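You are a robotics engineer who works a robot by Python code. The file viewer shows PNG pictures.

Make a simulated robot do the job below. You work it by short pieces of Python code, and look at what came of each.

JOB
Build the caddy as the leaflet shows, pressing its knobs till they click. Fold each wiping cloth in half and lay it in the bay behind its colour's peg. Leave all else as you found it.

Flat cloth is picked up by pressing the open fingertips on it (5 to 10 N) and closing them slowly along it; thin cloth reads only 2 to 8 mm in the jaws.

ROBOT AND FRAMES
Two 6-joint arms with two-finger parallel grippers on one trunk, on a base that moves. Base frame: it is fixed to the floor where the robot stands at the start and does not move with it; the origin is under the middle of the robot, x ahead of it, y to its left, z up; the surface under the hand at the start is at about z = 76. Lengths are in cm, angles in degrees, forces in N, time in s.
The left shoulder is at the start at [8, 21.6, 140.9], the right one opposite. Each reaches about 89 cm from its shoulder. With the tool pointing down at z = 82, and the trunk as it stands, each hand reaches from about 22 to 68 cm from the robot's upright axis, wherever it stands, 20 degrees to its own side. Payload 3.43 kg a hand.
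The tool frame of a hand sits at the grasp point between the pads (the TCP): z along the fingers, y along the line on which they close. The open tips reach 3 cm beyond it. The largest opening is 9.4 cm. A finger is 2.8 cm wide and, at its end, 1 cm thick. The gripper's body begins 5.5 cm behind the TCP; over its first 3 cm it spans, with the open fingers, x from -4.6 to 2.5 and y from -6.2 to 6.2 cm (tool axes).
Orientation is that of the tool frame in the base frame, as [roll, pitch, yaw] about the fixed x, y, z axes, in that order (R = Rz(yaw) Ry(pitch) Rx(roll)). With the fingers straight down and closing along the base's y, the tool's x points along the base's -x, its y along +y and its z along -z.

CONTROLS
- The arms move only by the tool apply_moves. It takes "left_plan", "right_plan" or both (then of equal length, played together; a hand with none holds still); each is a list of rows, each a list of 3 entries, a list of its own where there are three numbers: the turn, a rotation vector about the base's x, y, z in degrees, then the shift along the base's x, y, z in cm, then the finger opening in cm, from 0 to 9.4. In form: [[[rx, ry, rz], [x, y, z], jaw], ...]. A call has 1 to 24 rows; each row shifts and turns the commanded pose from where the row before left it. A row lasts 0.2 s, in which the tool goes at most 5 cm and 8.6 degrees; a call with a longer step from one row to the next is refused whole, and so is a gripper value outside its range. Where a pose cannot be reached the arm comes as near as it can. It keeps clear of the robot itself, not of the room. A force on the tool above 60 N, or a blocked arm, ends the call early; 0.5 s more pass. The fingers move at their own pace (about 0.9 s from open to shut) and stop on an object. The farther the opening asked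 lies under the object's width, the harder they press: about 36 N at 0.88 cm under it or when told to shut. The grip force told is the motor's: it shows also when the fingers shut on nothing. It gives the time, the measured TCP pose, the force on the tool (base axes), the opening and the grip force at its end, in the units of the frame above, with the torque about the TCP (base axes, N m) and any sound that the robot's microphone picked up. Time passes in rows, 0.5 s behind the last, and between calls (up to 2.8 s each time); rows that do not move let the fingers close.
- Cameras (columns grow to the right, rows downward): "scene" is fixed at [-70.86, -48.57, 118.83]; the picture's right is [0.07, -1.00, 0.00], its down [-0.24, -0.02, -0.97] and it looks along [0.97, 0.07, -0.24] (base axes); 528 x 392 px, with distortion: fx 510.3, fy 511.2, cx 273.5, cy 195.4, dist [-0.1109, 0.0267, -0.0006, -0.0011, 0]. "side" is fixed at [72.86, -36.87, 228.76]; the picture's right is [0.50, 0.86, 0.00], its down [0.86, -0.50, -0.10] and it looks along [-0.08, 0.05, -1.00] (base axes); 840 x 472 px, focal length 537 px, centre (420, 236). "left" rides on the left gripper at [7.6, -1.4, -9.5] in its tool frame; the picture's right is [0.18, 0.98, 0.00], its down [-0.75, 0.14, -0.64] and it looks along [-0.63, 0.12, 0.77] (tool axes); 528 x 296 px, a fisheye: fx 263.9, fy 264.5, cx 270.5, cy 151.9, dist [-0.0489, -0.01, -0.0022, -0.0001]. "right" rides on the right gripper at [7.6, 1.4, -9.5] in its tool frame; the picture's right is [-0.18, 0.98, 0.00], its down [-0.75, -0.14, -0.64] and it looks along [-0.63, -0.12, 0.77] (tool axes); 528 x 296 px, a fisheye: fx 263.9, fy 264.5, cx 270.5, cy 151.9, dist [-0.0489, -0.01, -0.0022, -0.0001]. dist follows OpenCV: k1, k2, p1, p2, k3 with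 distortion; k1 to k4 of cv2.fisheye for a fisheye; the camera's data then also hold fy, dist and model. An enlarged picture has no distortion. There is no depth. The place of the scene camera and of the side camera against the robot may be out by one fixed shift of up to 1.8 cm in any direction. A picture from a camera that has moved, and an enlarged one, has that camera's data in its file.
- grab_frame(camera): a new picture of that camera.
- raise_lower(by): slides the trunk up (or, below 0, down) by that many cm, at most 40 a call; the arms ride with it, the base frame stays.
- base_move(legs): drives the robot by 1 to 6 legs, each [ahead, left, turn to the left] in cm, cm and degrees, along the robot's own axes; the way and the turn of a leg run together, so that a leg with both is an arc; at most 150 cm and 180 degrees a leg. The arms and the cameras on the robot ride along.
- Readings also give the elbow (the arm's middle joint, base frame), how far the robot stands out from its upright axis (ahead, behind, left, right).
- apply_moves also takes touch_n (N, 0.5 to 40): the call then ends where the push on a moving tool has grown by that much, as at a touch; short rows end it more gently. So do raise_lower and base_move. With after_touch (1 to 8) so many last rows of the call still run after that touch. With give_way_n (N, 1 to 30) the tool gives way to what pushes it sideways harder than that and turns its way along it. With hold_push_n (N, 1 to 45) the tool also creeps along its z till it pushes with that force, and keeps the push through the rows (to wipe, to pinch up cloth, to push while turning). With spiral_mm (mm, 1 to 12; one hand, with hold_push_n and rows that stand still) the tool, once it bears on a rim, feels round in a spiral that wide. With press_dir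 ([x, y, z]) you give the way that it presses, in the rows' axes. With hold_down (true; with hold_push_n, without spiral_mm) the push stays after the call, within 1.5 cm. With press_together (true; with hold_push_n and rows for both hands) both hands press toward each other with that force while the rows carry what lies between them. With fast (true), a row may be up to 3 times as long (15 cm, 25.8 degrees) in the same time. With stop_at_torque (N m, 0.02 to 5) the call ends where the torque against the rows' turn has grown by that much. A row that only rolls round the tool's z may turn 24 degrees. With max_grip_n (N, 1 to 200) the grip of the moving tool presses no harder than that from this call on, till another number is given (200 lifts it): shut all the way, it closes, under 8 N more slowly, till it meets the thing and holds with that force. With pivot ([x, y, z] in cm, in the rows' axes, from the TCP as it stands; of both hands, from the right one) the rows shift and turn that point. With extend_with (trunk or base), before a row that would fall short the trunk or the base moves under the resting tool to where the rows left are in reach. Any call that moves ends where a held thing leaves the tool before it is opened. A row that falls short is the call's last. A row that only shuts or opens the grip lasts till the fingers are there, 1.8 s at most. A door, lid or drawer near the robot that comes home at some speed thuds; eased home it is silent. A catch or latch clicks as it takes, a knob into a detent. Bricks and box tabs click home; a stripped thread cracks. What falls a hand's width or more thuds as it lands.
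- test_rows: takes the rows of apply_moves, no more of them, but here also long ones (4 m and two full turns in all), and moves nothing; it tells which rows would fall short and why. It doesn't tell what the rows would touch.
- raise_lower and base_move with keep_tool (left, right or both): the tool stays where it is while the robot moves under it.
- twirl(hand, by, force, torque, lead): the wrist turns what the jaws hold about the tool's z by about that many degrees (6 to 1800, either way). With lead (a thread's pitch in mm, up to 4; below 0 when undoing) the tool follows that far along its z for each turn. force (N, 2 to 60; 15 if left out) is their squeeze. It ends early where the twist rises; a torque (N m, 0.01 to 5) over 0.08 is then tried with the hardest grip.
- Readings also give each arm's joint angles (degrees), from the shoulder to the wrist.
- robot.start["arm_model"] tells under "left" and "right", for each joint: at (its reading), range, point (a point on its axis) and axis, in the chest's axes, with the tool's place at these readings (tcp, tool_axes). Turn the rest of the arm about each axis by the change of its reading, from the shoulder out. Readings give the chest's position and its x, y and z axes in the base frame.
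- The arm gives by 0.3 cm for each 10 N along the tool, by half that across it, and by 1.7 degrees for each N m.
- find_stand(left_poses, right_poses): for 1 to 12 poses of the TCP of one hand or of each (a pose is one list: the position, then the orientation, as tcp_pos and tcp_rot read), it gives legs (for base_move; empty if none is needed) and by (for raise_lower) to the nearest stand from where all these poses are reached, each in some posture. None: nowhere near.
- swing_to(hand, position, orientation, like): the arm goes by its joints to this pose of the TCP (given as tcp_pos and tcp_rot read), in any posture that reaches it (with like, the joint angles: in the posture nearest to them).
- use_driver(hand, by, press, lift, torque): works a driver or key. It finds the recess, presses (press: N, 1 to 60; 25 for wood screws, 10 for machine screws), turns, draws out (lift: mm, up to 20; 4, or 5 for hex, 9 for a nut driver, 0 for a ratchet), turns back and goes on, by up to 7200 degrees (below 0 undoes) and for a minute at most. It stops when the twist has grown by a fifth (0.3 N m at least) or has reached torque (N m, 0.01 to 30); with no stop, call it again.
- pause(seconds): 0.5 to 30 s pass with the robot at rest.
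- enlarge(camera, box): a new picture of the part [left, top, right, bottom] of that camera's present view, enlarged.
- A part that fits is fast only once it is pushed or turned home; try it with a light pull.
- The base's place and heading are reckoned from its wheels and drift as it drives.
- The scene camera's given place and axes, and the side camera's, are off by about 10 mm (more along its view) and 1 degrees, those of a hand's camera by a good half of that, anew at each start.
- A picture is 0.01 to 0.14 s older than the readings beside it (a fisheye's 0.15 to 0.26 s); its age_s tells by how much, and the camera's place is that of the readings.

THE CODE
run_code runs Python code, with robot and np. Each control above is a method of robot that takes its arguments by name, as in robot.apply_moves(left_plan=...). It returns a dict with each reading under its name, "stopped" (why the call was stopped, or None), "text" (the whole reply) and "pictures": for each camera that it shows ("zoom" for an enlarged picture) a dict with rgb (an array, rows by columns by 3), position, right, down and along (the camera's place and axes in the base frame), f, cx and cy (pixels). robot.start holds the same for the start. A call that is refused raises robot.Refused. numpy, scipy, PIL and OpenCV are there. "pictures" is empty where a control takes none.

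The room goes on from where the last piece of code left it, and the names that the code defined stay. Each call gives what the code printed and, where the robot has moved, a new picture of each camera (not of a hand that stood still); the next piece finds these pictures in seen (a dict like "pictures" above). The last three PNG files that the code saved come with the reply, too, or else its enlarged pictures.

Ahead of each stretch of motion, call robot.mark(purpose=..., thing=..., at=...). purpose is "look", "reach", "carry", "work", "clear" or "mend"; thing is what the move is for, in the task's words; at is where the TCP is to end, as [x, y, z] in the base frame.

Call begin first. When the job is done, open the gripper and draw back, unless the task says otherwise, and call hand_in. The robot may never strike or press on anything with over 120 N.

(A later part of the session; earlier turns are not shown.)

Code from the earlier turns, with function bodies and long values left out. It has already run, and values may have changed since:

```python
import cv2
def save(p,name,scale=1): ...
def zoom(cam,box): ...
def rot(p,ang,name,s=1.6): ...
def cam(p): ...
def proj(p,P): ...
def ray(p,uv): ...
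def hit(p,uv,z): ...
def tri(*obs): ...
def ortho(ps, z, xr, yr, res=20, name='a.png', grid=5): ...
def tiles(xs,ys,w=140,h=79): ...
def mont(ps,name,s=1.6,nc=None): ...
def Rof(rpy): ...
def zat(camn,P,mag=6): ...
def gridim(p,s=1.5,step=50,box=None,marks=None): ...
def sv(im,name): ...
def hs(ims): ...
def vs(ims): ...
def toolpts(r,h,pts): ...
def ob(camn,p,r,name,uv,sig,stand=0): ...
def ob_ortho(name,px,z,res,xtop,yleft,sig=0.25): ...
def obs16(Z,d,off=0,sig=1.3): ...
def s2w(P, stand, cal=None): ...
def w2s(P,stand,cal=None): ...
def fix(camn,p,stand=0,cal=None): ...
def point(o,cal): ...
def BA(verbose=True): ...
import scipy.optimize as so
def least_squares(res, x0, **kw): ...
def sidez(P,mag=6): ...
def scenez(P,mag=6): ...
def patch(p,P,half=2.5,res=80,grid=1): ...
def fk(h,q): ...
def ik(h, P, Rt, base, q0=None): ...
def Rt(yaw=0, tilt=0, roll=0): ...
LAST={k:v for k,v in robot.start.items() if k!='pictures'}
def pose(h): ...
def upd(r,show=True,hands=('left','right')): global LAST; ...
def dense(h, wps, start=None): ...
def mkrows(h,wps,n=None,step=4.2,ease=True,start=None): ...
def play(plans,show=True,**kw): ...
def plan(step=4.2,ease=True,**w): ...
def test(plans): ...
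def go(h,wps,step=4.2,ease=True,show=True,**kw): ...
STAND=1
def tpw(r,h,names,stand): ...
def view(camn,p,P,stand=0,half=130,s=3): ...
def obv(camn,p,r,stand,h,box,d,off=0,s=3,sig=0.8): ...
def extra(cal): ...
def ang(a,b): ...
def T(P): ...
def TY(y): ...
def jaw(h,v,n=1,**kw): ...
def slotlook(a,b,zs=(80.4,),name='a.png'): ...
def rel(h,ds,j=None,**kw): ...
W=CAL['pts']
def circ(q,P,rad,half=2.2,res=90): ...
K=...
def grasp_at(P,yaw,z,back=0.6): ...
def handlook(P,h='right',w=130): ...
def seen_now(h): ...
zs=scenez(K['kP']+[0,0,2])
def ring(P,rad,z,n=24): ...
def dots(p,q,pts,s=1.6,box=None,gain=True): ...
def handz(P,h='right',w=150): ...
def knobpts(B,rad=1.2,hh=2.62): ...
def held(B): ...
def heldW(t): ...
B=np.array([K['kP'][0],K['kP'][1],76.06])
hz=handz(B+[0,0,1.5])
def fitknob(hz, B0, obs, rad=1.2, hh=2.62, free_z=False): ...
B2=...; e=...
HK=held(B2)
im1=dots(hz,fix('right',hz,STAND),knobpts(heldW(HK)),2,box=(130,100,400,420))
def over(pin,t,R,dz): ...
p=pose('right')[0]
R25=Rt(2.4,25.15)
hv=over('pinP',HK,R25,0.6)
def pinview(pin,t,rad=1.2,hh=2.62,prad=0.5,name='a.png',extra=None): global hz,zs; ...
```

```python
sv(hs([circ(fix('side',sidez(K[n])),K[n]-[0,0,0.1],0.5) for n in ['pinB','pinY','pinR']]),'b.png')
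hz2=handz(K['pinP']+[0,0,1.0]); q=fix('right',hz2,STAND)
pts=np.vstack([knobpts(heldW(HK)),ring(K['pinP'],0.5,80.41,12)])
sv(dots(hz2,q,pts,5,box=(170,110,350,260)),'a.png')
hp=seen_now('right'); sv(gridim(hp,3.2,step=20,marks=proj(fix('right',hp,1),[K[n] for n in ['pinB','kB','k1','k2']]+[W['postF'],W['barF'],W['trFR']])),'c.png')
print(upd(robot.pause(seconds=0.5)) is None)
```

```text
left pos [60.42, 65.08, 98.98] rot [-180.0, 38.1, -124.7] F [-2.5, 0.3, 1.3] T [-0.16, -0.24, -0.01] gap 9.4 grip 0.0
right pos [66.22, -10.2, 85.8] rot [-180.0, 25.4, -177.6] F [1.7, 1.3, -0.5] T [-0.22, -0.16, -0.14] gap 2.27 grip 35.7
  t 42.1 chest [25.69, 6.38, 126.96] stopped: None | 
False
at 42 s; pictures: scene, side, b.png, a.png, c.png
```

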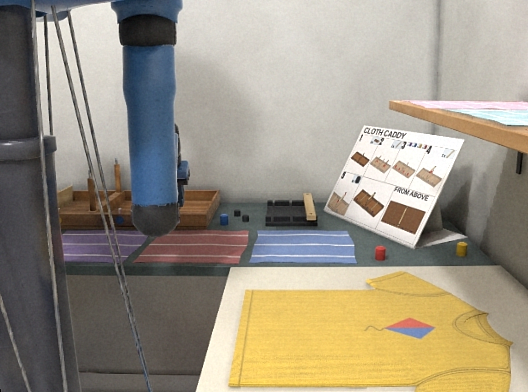

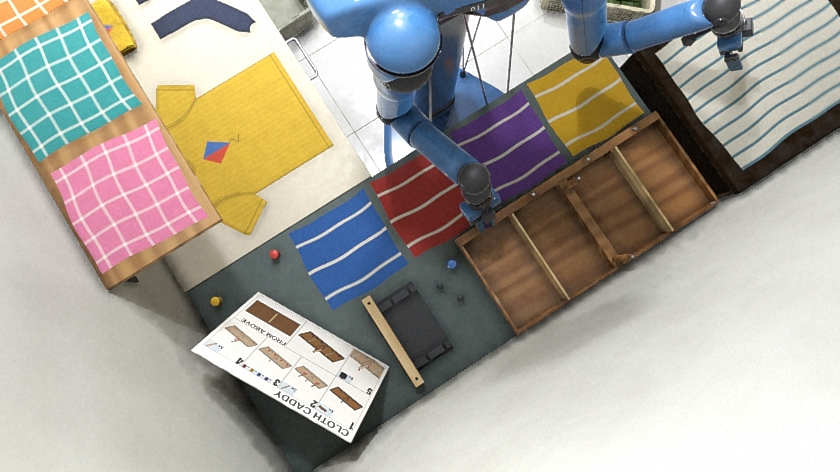

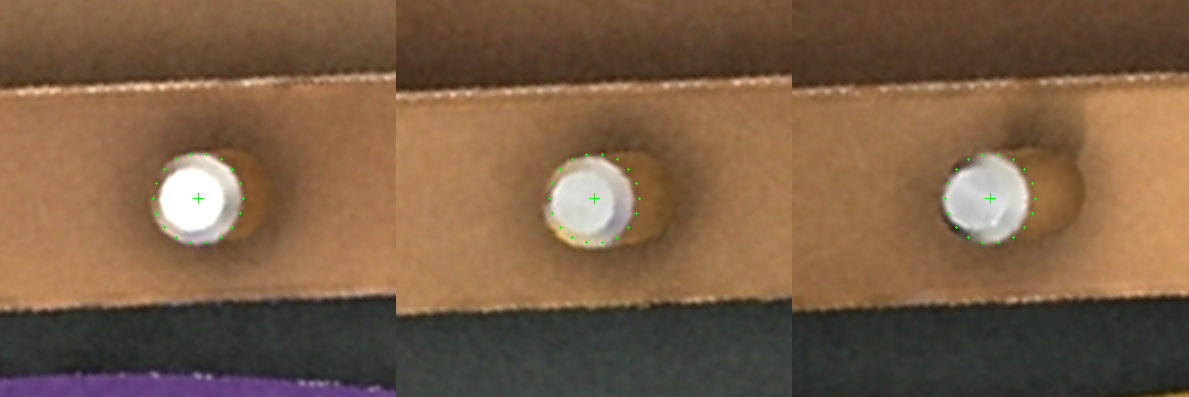

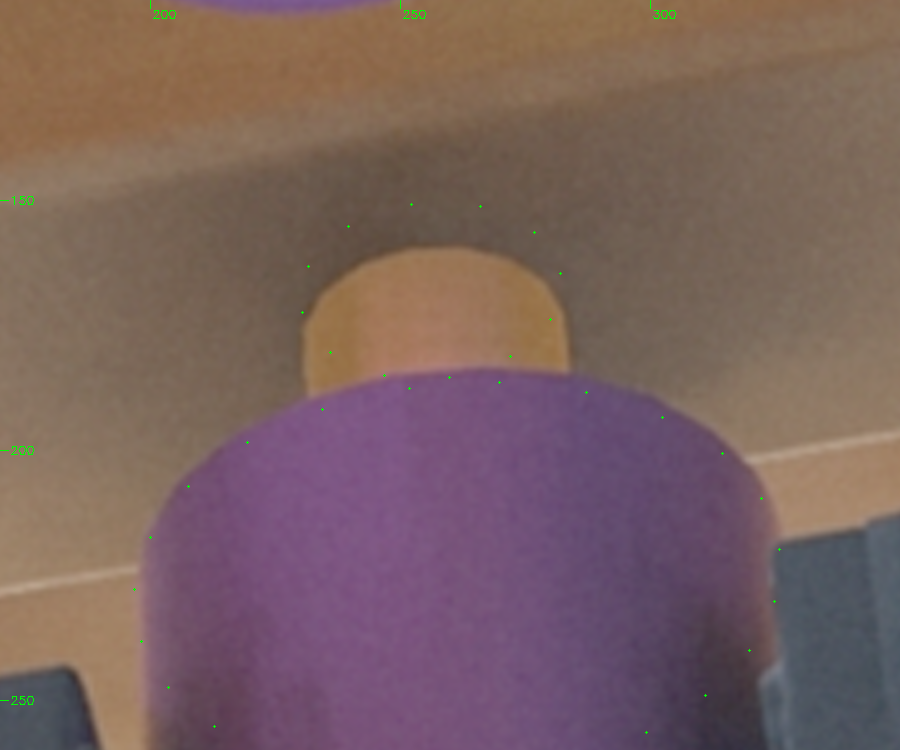

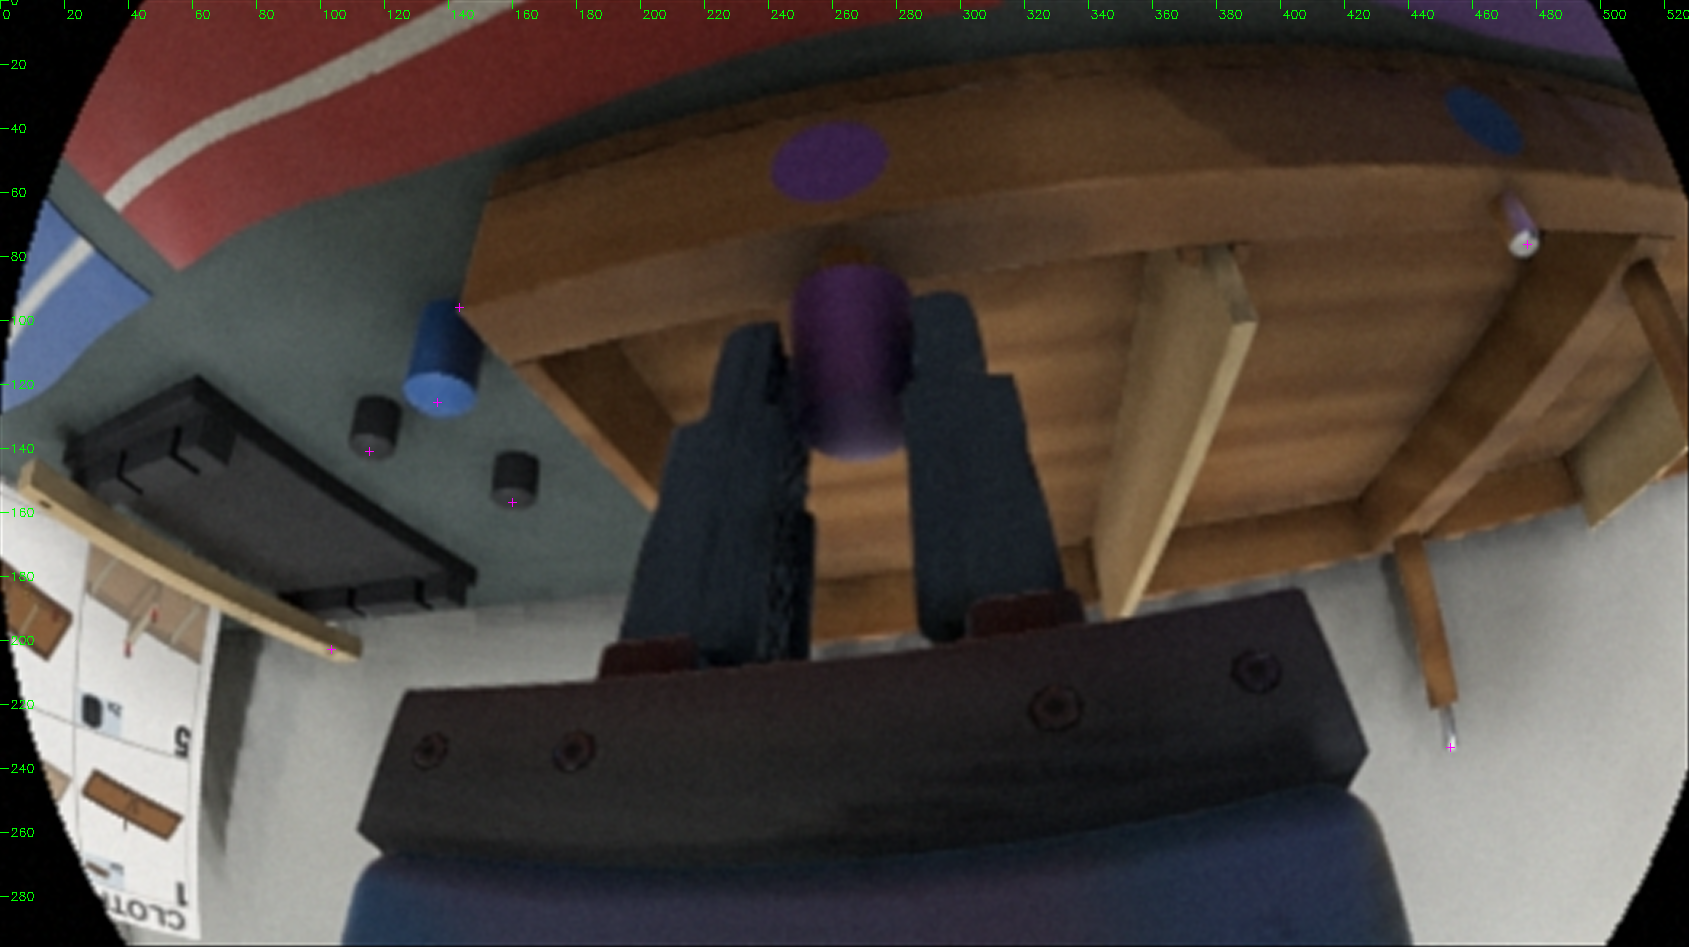

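```python
def fitring(q,uvs,z,rad,c0):
    P=np.array([hit(q,u,z) for u in uvs])
    s=so.least_squares(lambda c:np.hypot(P[:,0]-c[0],P[:,1]-c[1])-rad,np.array(c0[:2])); return s.x,s.fun
cv_=lambda l,box=(170,110),s=5:[(box[0]+a/s,box[1]+b/s) for a,b in l]
print(fitring(q,cv_([(440,247),(360,267),(315,308),(520,265),(560,305)]),80.41,0.5,K['pinP']),K['pinP'])
hw=heldW(HK); print(fitring(q,cv_([(480,369),(380,376),(250,427),(170,492),(640,393),(740,452)]),hw[2],1.2,hw),hw)
print({k:v for k,v in hz2.items() if k!='rgb'}); print({k:v for k,v in hp.items() if k!='rgb'})
qq=fix('right',hp,1); print(proj(qq,[K['pinP'][0]-0.5,K['pinP'][1],80.41]))
sv(dots(hp,qq,pts,12,box=(225,55,305,125)),'a.png')
```

```text
(array([ 67.95, -10.16]), array([ 0.,  0.,  0., -0.,  0.])) [ 67.7  -10.13  81.81]
(array([ 67.67, -10.12]), array([-0.01,  0.01, -0.  , -0.  , -0.  ,  0.  ])) [ 67.77 -10.13  81.79]
{'position': array([55.28, -9.25, 91.18]), 'right': array([0.13, 0.99, 0.08]), 'down': array([ 0.41, -0.12,  0.9 ]), 'along': array([ 0.9 , -0.08, -0.42]), 'f': 861.9, 'cx': 275.3, 'cy': 413.5, 'age_s': 0.182}
{'position': array([55.28, -9.25, 91.18]), 'right': array([0.13, 0.99, 0.08]), 'down': array([ 0.41, -0.12,  0.9 ]), 'along': array([ 0.9 , -0.08, -0.42]), 'f': 263.9, 'cx': 270.5, 'cy': 151.9, 'fy': 264.5, 'dist': array([-0.05, -0.01, -0.  , -0.  ]), 'model': 'fisheye', 'age_s': 0.182}
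[263.67  74.01]
at 42 s; pictures: a.png
```

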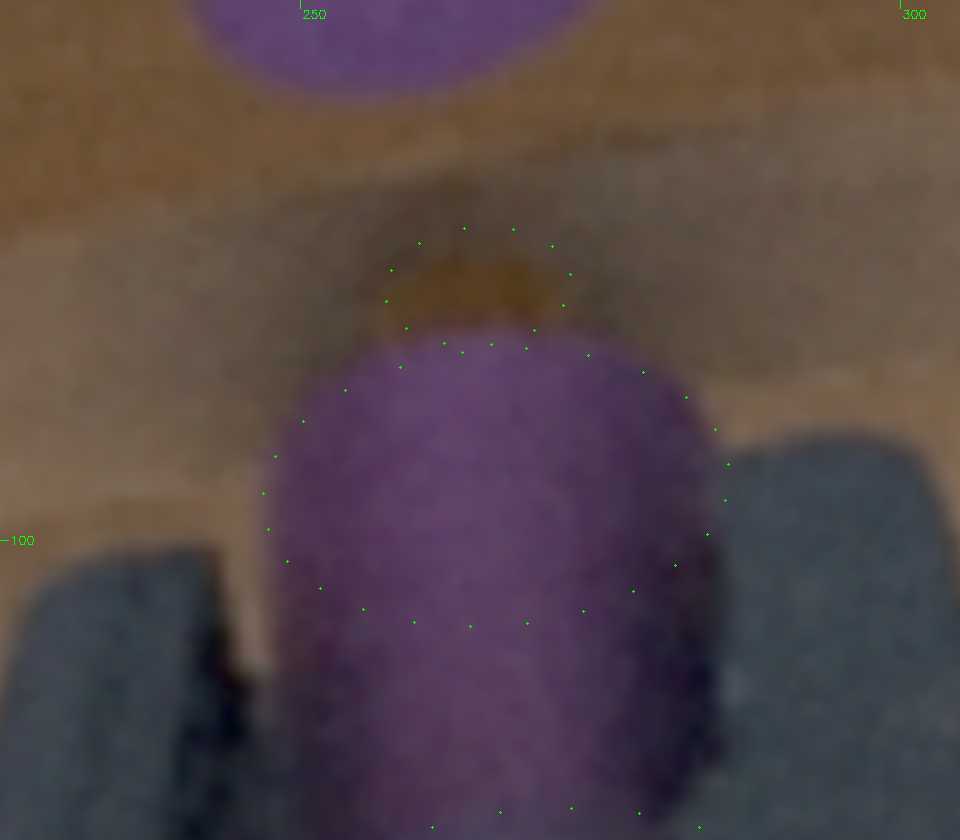

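```python
r=rel('right',[[0.13,-0.02,0.08],[0.12,-0.01,0],[0,0,-0.1]]+[[0,0,-0.25]]*7,touch_n=7)
pinview('pinP',HK)
```

```text
right pos [66.33, -10.18, 84.58] rot [-180.0, 25.3, -177.6] F [0.8, 0.0, 1.5] T [0.14, 0.03, 0.06] gap 2.27 grip 36.2
  t 44.8 chest [25.63, 6.39, 126.95] stopped: stopped in row 10 (right hand): the force on the tool changed by as much as was asked; the commanded pose now lies on the row's line, as far along as the tool got | right joints allow a turn about the tool's z of: [160.0, -180.0] / stopped in row 10 (right hand): the force on the tool changed by as much as was asked; the commanded pose now lies on the row's line, as far along as the tool got
at 45 s; pictures: scene, right, side, a.png
```

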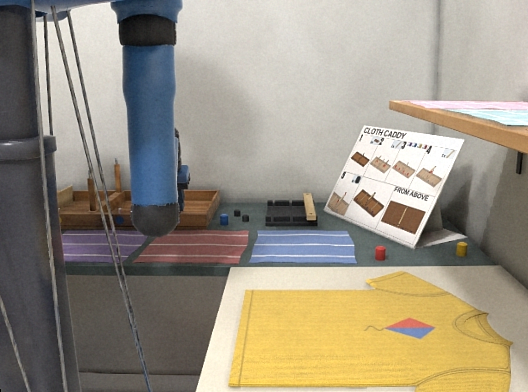

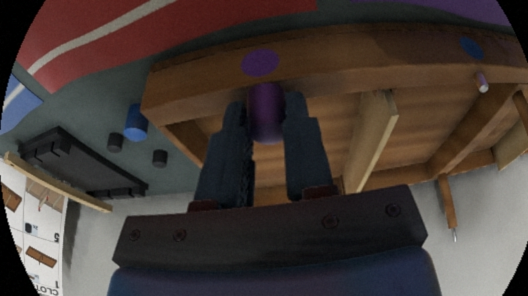

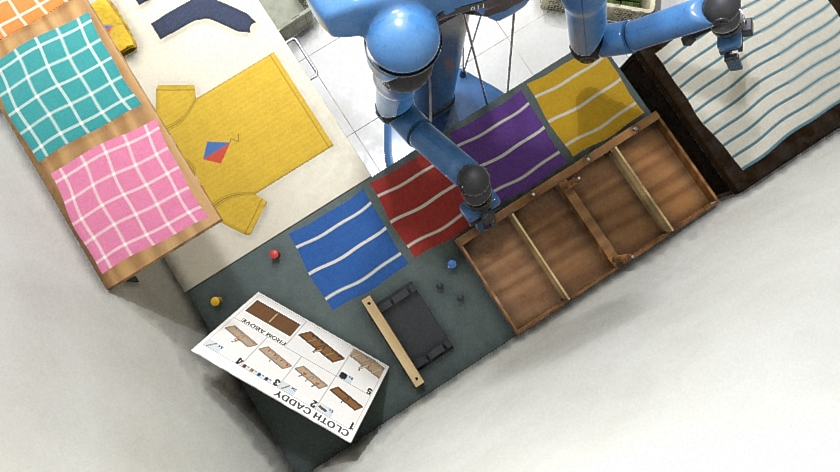

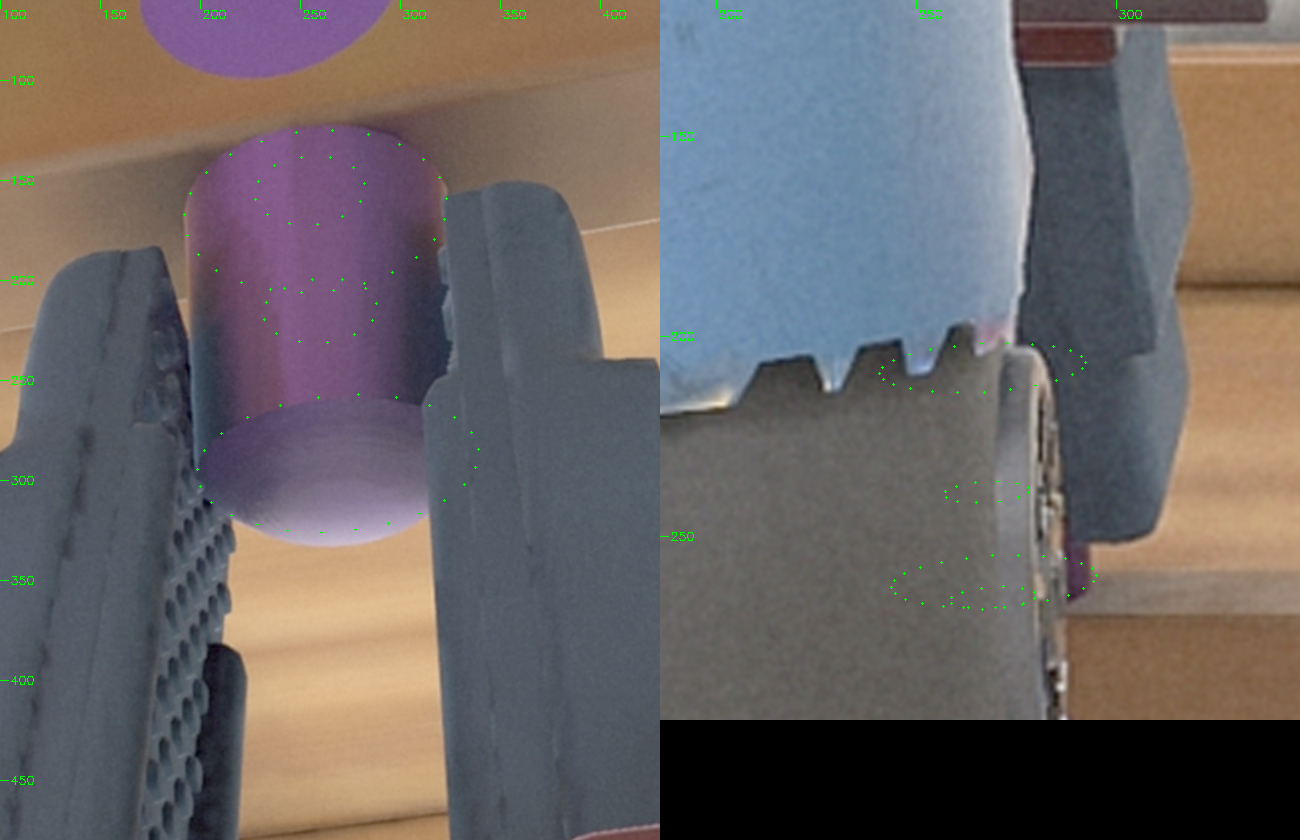

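```python
r=rel('right',[[0,0,0]]*4,hold_push_n=32,press_dir=[0.12,0,-1])
print(r['text'])
pinview('pinP',HK)
```

```text
right pos [66.29, -10.17, 84.51] rot [179.9, 26.6, -177.7] F [-3.4, -0.8, 30.5] T [0.16, -0.16, 0.11] gap 2.27 grip 36.4
  t 45.7 chest [25.3, 6.47, 127.0] stopped: None | right joints allow a turn about the tool's z of: [160.0, -180.0]
clock: 45.7
left_tcp_pos: [60.13, 65.15, 99.0]
left_tcp_rot: [-179.8, 38.2, -124.6]
left_ft_force: [-3.8, -0.3, 1.0]
left_mean force: [-3.62, -0.39, 0.35]
left_torque: [0.05, -0.38, -0.11]
left_finger_gap: 9.4
left_finger_force: 0.0
left_joint angles: [53.5, 11.4, 0.0, 130.9, -1.0, -104.2, 1.0]
left_elbow: [39.9, 36.7, 92.2]
right_tcp_pos: [66.29, -10.17, 84.51]
right_tcp_rot: [179.9, 26.6, -177.7]
right_ft_force: [-3.4, -0.8, 30.5]
right_mean force: [-2.12, -0.25, 19.19]
right_torque: [0.16, -0.16, 0.11]
right_finger_gap: 2.27
right_finger_force: 36.4
right_joint angles: [-10.6, -14.8, 0.0, 132.9, -3.6, -91.9, 7.5]
right_elbow: [28.2, -16.2, 91.0]
right joints allow a turn about the tool's z of: [160.0, -180.0]
trunk travel left (down, up): [-60.1, 23.9]
robot x, y, heading: [25.4, 6.01, 0.3]
stands out: [43.0, 41.0, 64.0, 35.0]
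chest position: [25.3, 6.47, 127.0]
chest axes: [[1.0, 0.0039, 0.0028], [-0.0039, 1.0, -0.0009], [-0.0028, 0.0009, 1.0]]
at 46 s; pictures: scene, side, a.png
```

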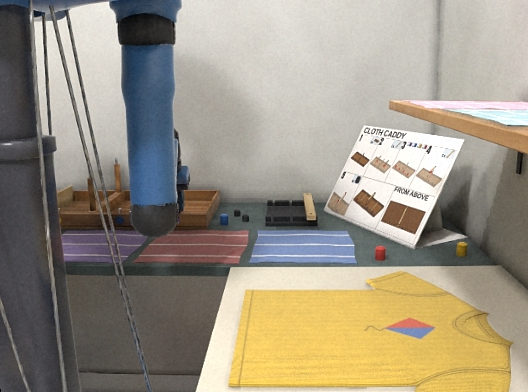

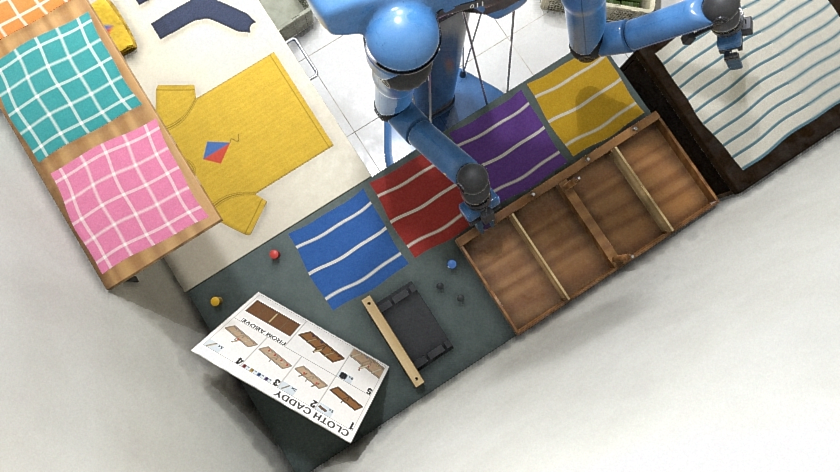

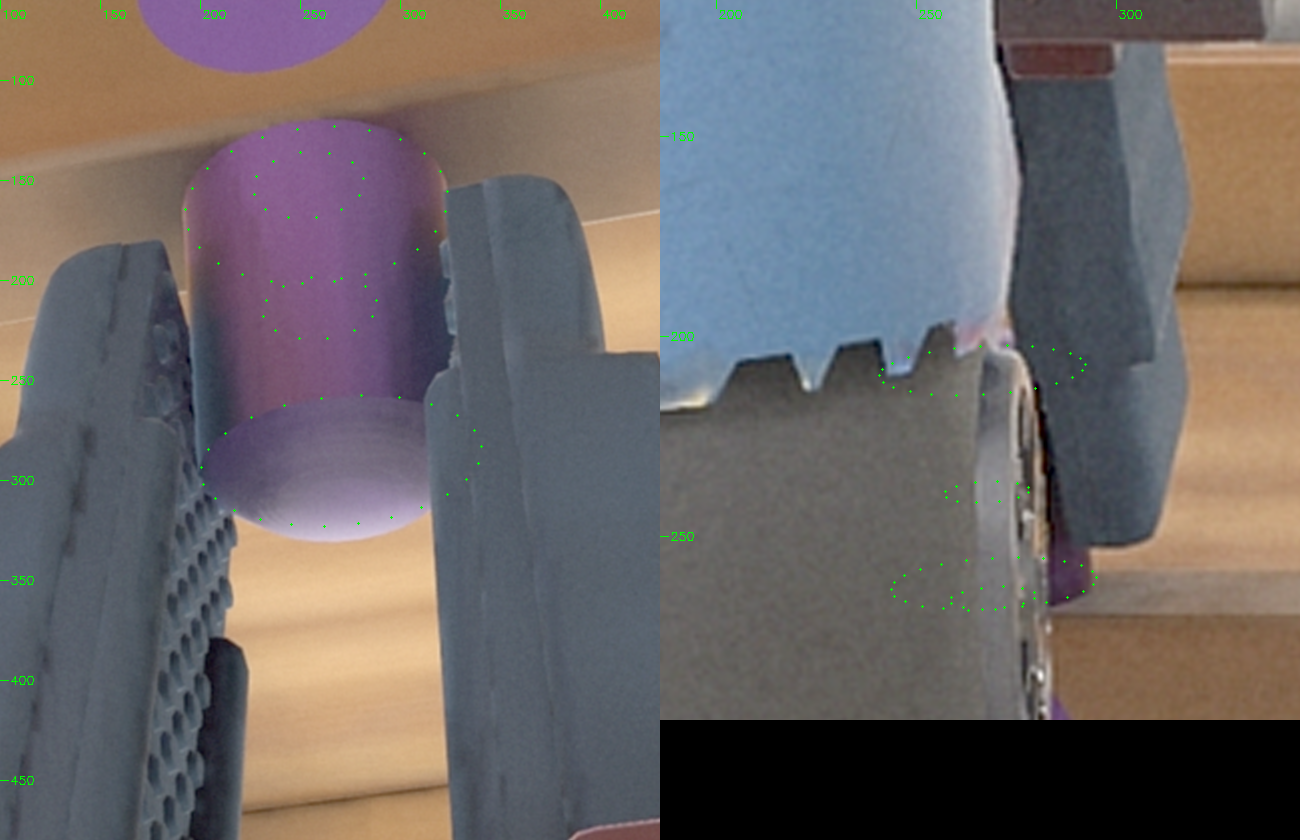

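```python
r=rel('right',[[0,0,0]]*6,hold_push_n=45,press_dir=[0.15,0,-1])
pinview('pinP',HK)
```

```text
right pos [66.44, -10.17, 83.8] rot [-180.0, 26.4, -177.6] F [-6.2, -1.7, 44.5] T [0.04, -0.02, 0.0] gap 2.27 grip 35.8
  t 47.1 chest [25.16, 6.5, 126.98] stopped: None | right joints allow a turn about the tool's z of: [160.0, -180.0]
at 47 s; pictures: scene, right, side, a.png
```

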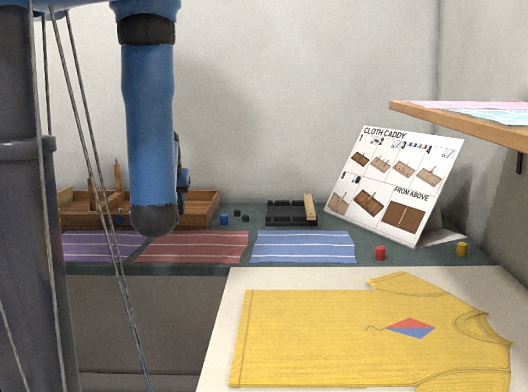

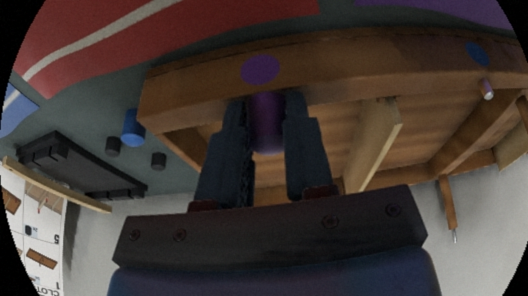

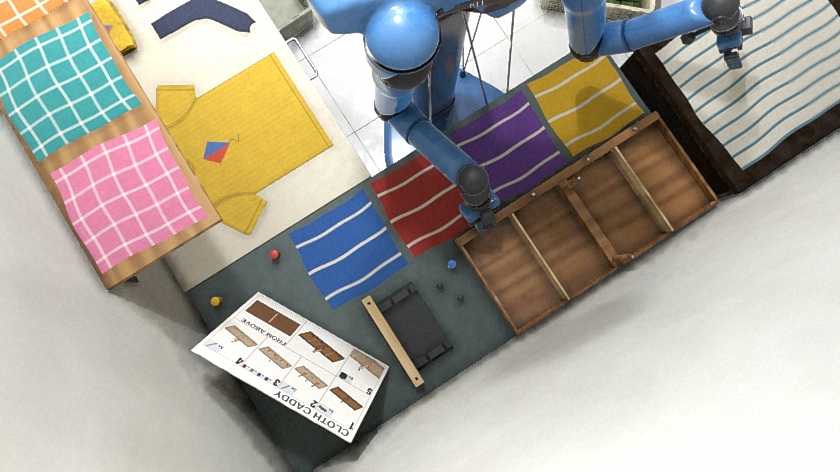

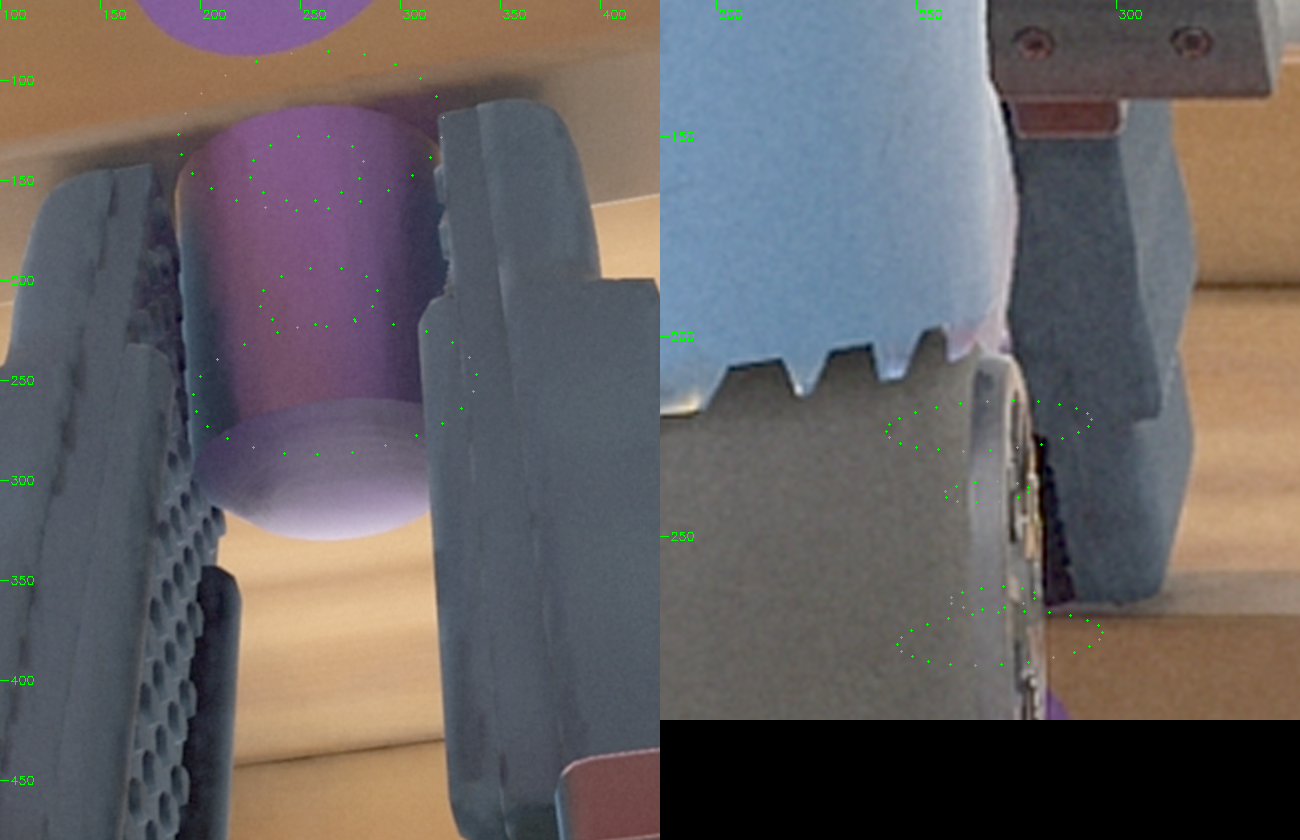

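```python
print([k for k in LAST.keys()])
r=rel('right',[[-0.06,0,0.4],[-0.06,0,0.4],[-0.05,0,0.35],[0,0,0],[0,0,0]])
print(r['text'])
hz=handz(K['pinP']-[1.0,0,1.0],w=90); sv(dots(hz,fix('right',hz,1),ring(K['pinP'],1.2,80.41),2),'a.png')
```

```text
['stopped', 'text', 'clock', 'left_tcp_pos', 'left_tcp_rot', 'left_ft_force', 'left_torque', 'left_finger_gap', 'left_finger_force', 'left_joint angles', 'left_elbow', 'right_tcp_pos', 'right_tcp_rot', 'right_ft_force', 'right_torque', 'right_finger_gap', 'right_finger_force', 'right_joint angles', 'right_elbow', 'trunk travel left (down, up)', 'robot x, y, heading', 'stands out', 'chest position', 'chest axes', 'arm_model', "left joints allow a turn about the tool's z of", "right joints allow a turn about the tool's z of", 'left_mean force', 'right_mean force', 'stopped in row 10 (right hand)', 'stopped in row 5 (right hand)']
right pos [66.44, -10.17, 83.8] rot [-180.0, 26.3, -177.6] F [-3.1, -1.4, 18.9] T [-0.01, -0.32, -0.01] gap 2.27 grip 36.1
  t 48.2 chest [25.43, 6.42, 126.95] stopped: None | right joints allow a turn about the tool's z of: [160.0, -180.0]
clock: 48.2
left_tcp_pos: [60.22, 65.1, 99.06]
left_tcp_rot: [-179.9, 38.2, -124.6]
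left_ft_force: [-2.1, 1.3, -0.1]
left_mean force: [-2.15, 1.09, -0.21]
left_torque: [-0.17, -0.21, -0.07]
left_finger_gap: 9.4
left_finger_force: 0.1
left_joint angles: [53.5, 11.6, 0.0, 131.0, -1.0, -104.4, 1.0]
left_elbow: [40.0, 36.7, 92.2]
right_tcp_pos: [66.44, -10.17, 83.8]
right_tcp_rot: [-180.0, 26.3, -177.6]
right_ft_force: [-3.1, -1.4, 18.9]
right_mean force: [-3.54, -0.78, 19.08]
right_torque: [-0.01, -0.32, -0.01]
right_finger_gap: 2.27
right_finger_force: 36.1
right_joint angles: [-10.7, -14.9, 0.0, 131.9, -3.7, -91.0, 7.6]
right_elbow: [28.1, -16.2, 91.0]
right joints allow a turn about the tool's z of: [160.0, -180.0]
trunk travel left (down, up): [-60.1, 23.9]
robot x, y, heading: [25.42, 6.0, 0.3]
stands out: [43.0, 41.0, 64.0, 35.0]
chest position: [25.43, 6.42, 126.95]
chest axes: [[1.0, 0.0039, 0.0019], [-0.0039, 1.0, -0.0005], [-0.0019, 0.0004, 1.0]]
at 48 s; pictures: scene, side, a.png
```

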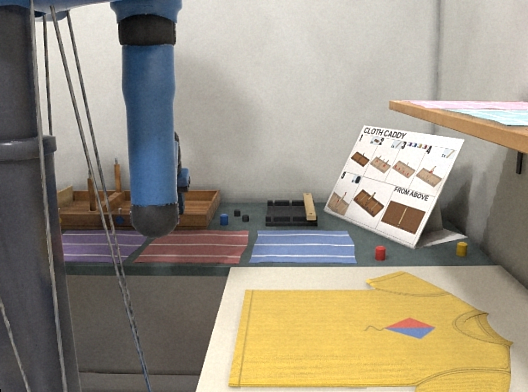

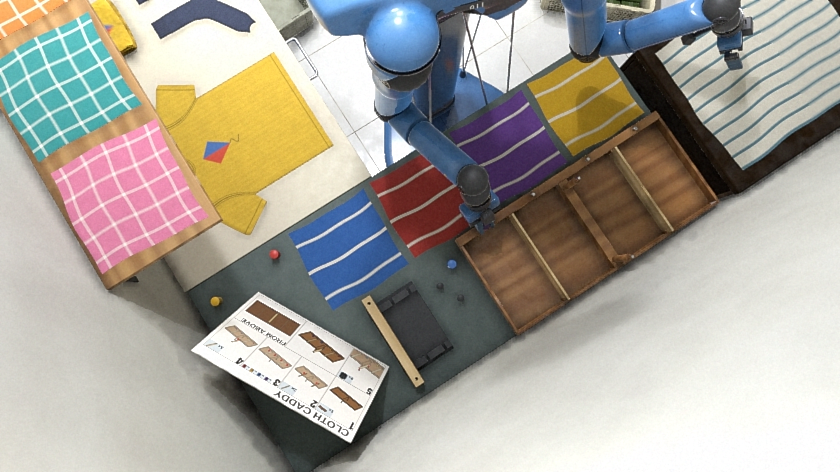

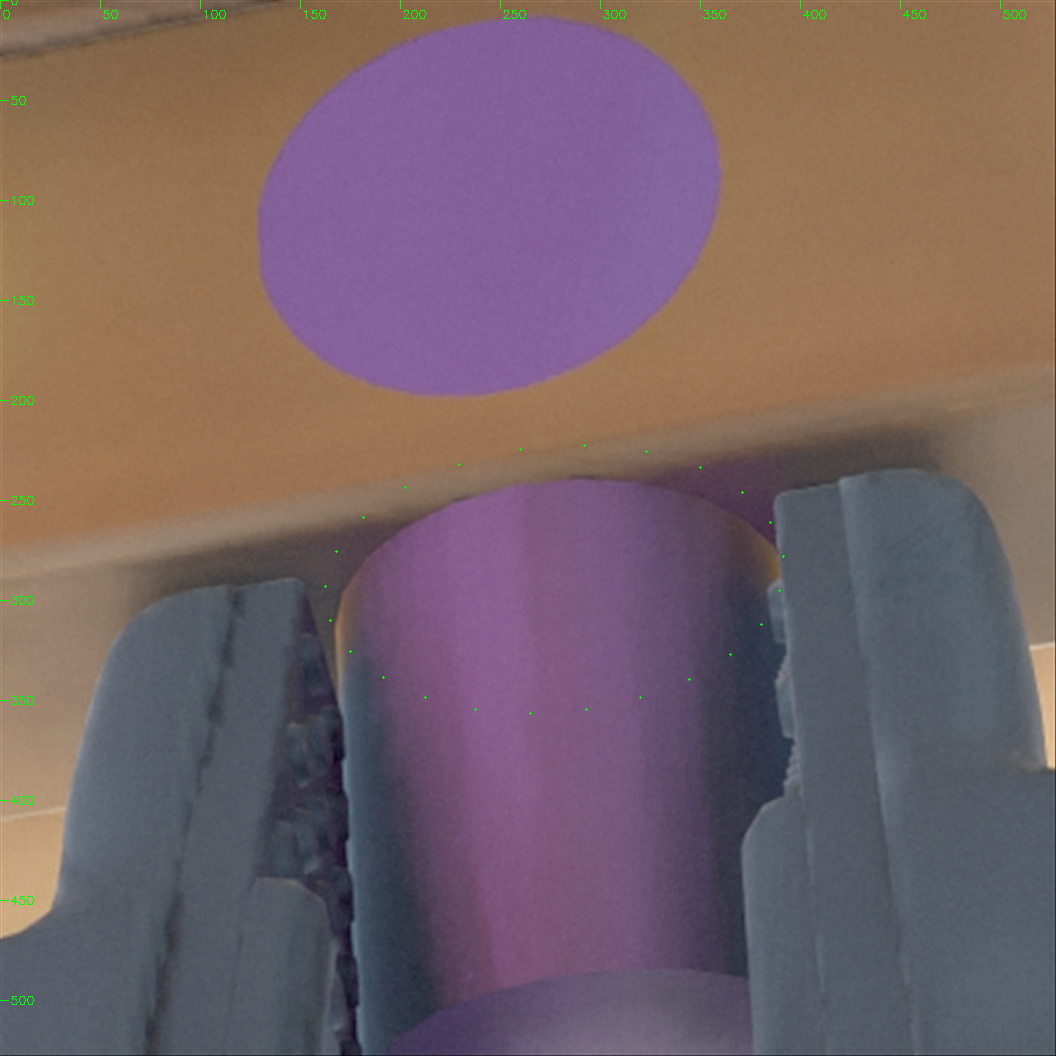

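```python
r=rel('right',[[-0.06,0,0.4],[-0.06,0,0.4],[-0.03,0,0.25],[-0.02,0,0.2],[0,0,0],[0,0,0]])
print(LAST['right_mean force'])
hz=handz(K['pinP']-[1.0,0,1.0],w=90); sv(dots(hz,fix('right',hz,1),ring(K['pinP'],1.2,80.41),2),'a.png')
```

```text
right pos [66.45, -10.2, 84.16] rot [-180.0, 25.2, -177.6] F [0.7, -0.5, -0.8] T [0.08, -0.02, -0.06] gap 2.27 grip 36.1
  t 49.5 chest [25.66, 6.37, 126.96] stopped: None | right joints allow a turn about the tool's z of: [160.0, -180.0]
[0.72, -0.51, -0.89]
at 50 s; pictures: scene, right, side, a.png
```

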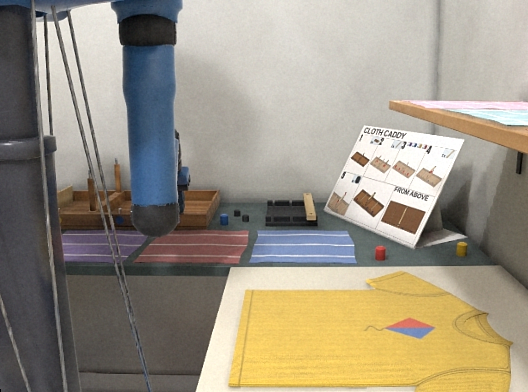

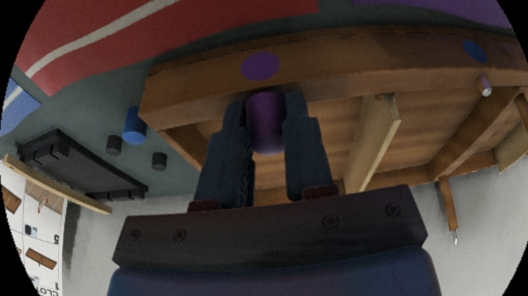

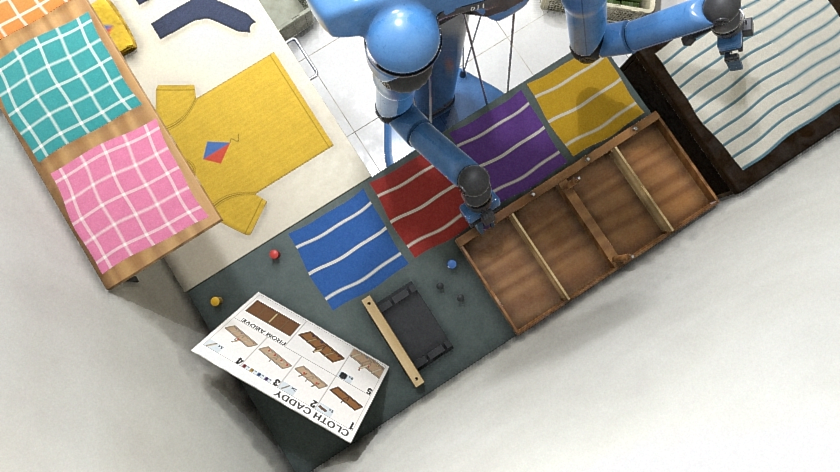

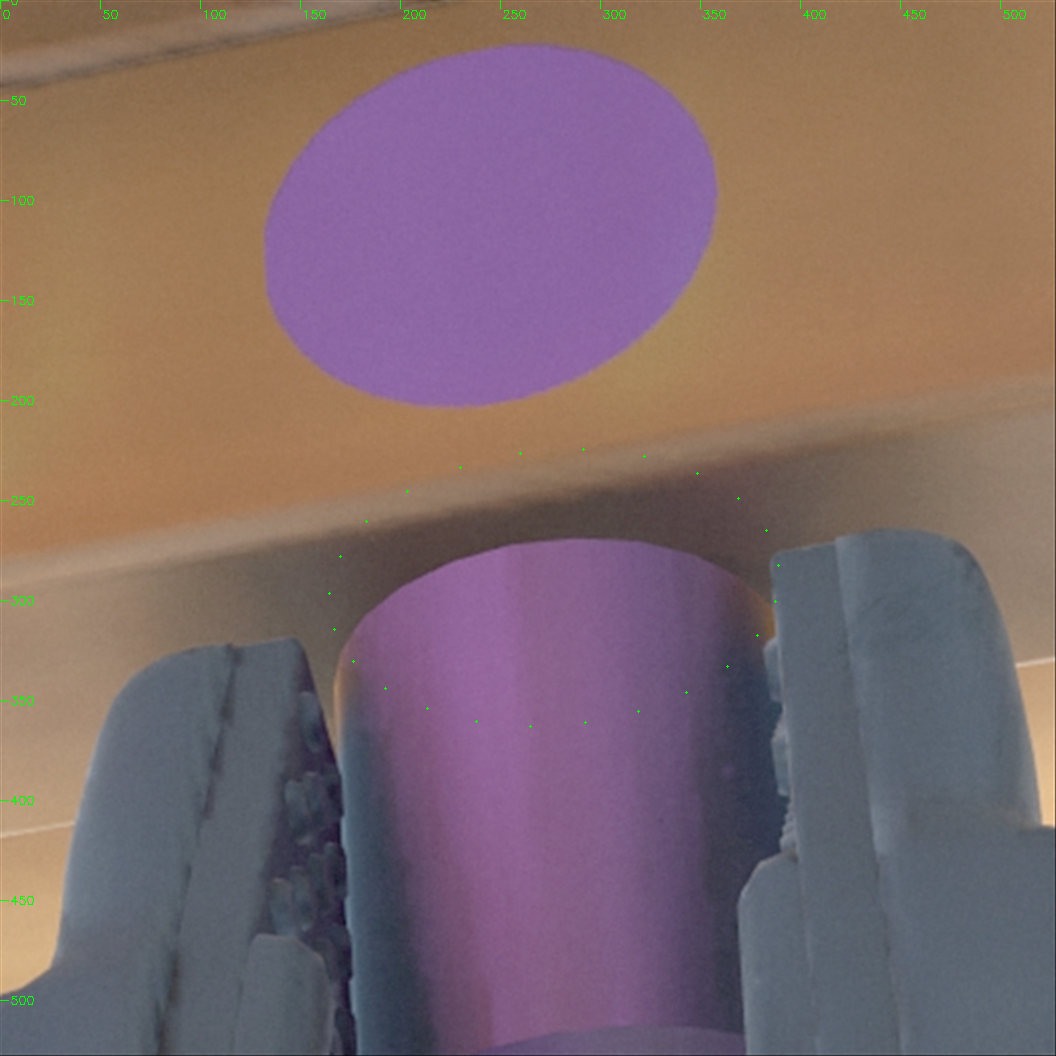

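```python
robot.mark(purpose='mend',thing='purple knob',at=[66.4,-10.2,83.8])
r=rel('right',[[-0.04,0,0.7],[0,0,0.7],[0,0,0]],show=False)
r=rel('right',[[0,0,-0.35]]*6,touch_n=7)
if LAST['right_tcp_pos'][2]<84.1:
    r=jaw('right',3.3,show=False)
    p=pose('right')[0]; top=np.array([T(K['pinP'])[0]-0.15,p[1],87.3]); print(top)
    robot.mark(purpose='work',thing='purple knob',at=(top-[0,0,0.5]).tolist())
    d=top-p
    r=play({'right':[[[0,0,0],[0,0,1.8],3.3],[[0,0,0],[float(d[0]*.5),0,float(d[2]-1.8)],3.3],[[0,0,0],[float(d[0]*.5),0,0],3.3],[[0,0,0],[0,0,0],0]]})
    hz=handz(K['pinP']+[0,0,1.0]); sv(hs([dots(hz,fix('right',hz,1),knobpts(K['pinP']-[0,0,1.4]),1.8),gridim(scenez(K['pinP']+[0,0,2]),2)]),'a.png')
```

```text
right pos [66.38, -10.17, 83.83] rot [180.0, 25.3, -177.6] F [0.8, 0.5, 1.4] T [-0.13, -0.1, -0.05] gap 2.27 grip 36.1
  t 52.3 chest [25.64, 6.38, 126.95] stopped: stopped in row 6 (right hand): the force on the tool changed by as much as was asked; the commanded pose now lies on the row's line, as far along as the tool got | right joints allow a turn about the tool's z of: [160.0, -180.0] / stopped in row 6 (right hand): the force on the tool changed by as much as was asked; the commanded pose now lies on the row's line, as far along as the tool got
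[ 67.16 -10.17  87.3 ]
right pos [67.12, -10.18, 87.32] rot [180.0, 25.3, -177.5] F [-0.6, 0.8, 0.4] T [-0.15, -0.18, -0.05] gap 0.0 grip 28.1
  t 54.7 chest [25.64, 6.38, 126.96] stopped: None | right joints allow a turn about the tool's z of: [160.0, -170.0]
at 55 s; pictures: scene, right, side
```

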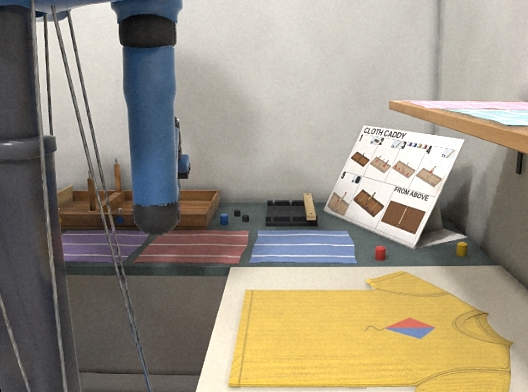

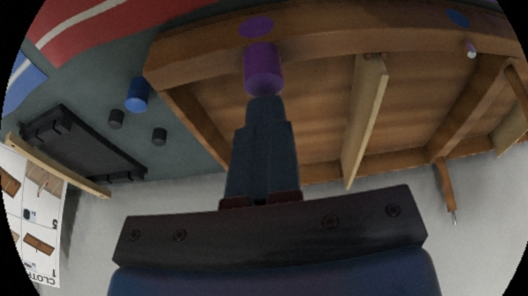

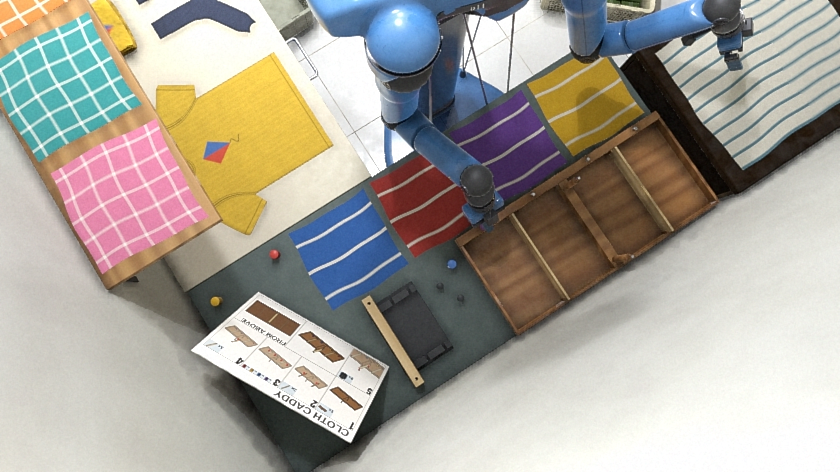

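```python
hz=handz(K['pinP']+[0,0,1.0]); sv(hs([dots(hz,fix('right',hz,1),knobpts(K['pinP']-[0,0,1.4]),1.8),gridim(scenez(K['pinP']+[0,0,2]),2)]),'p1.png')
print(toolpts(LAST,'right',[[1.3,0,3],[-1.3,0,3]]),T(K['pinP']))
```

```text
[[ 67.23 -10.18  84.05]
 [ 69.58 -10.07  85.16]] [ 67.31 -10.15  81.81]
at 55 s; pictures: none, as the robot has not moved
```

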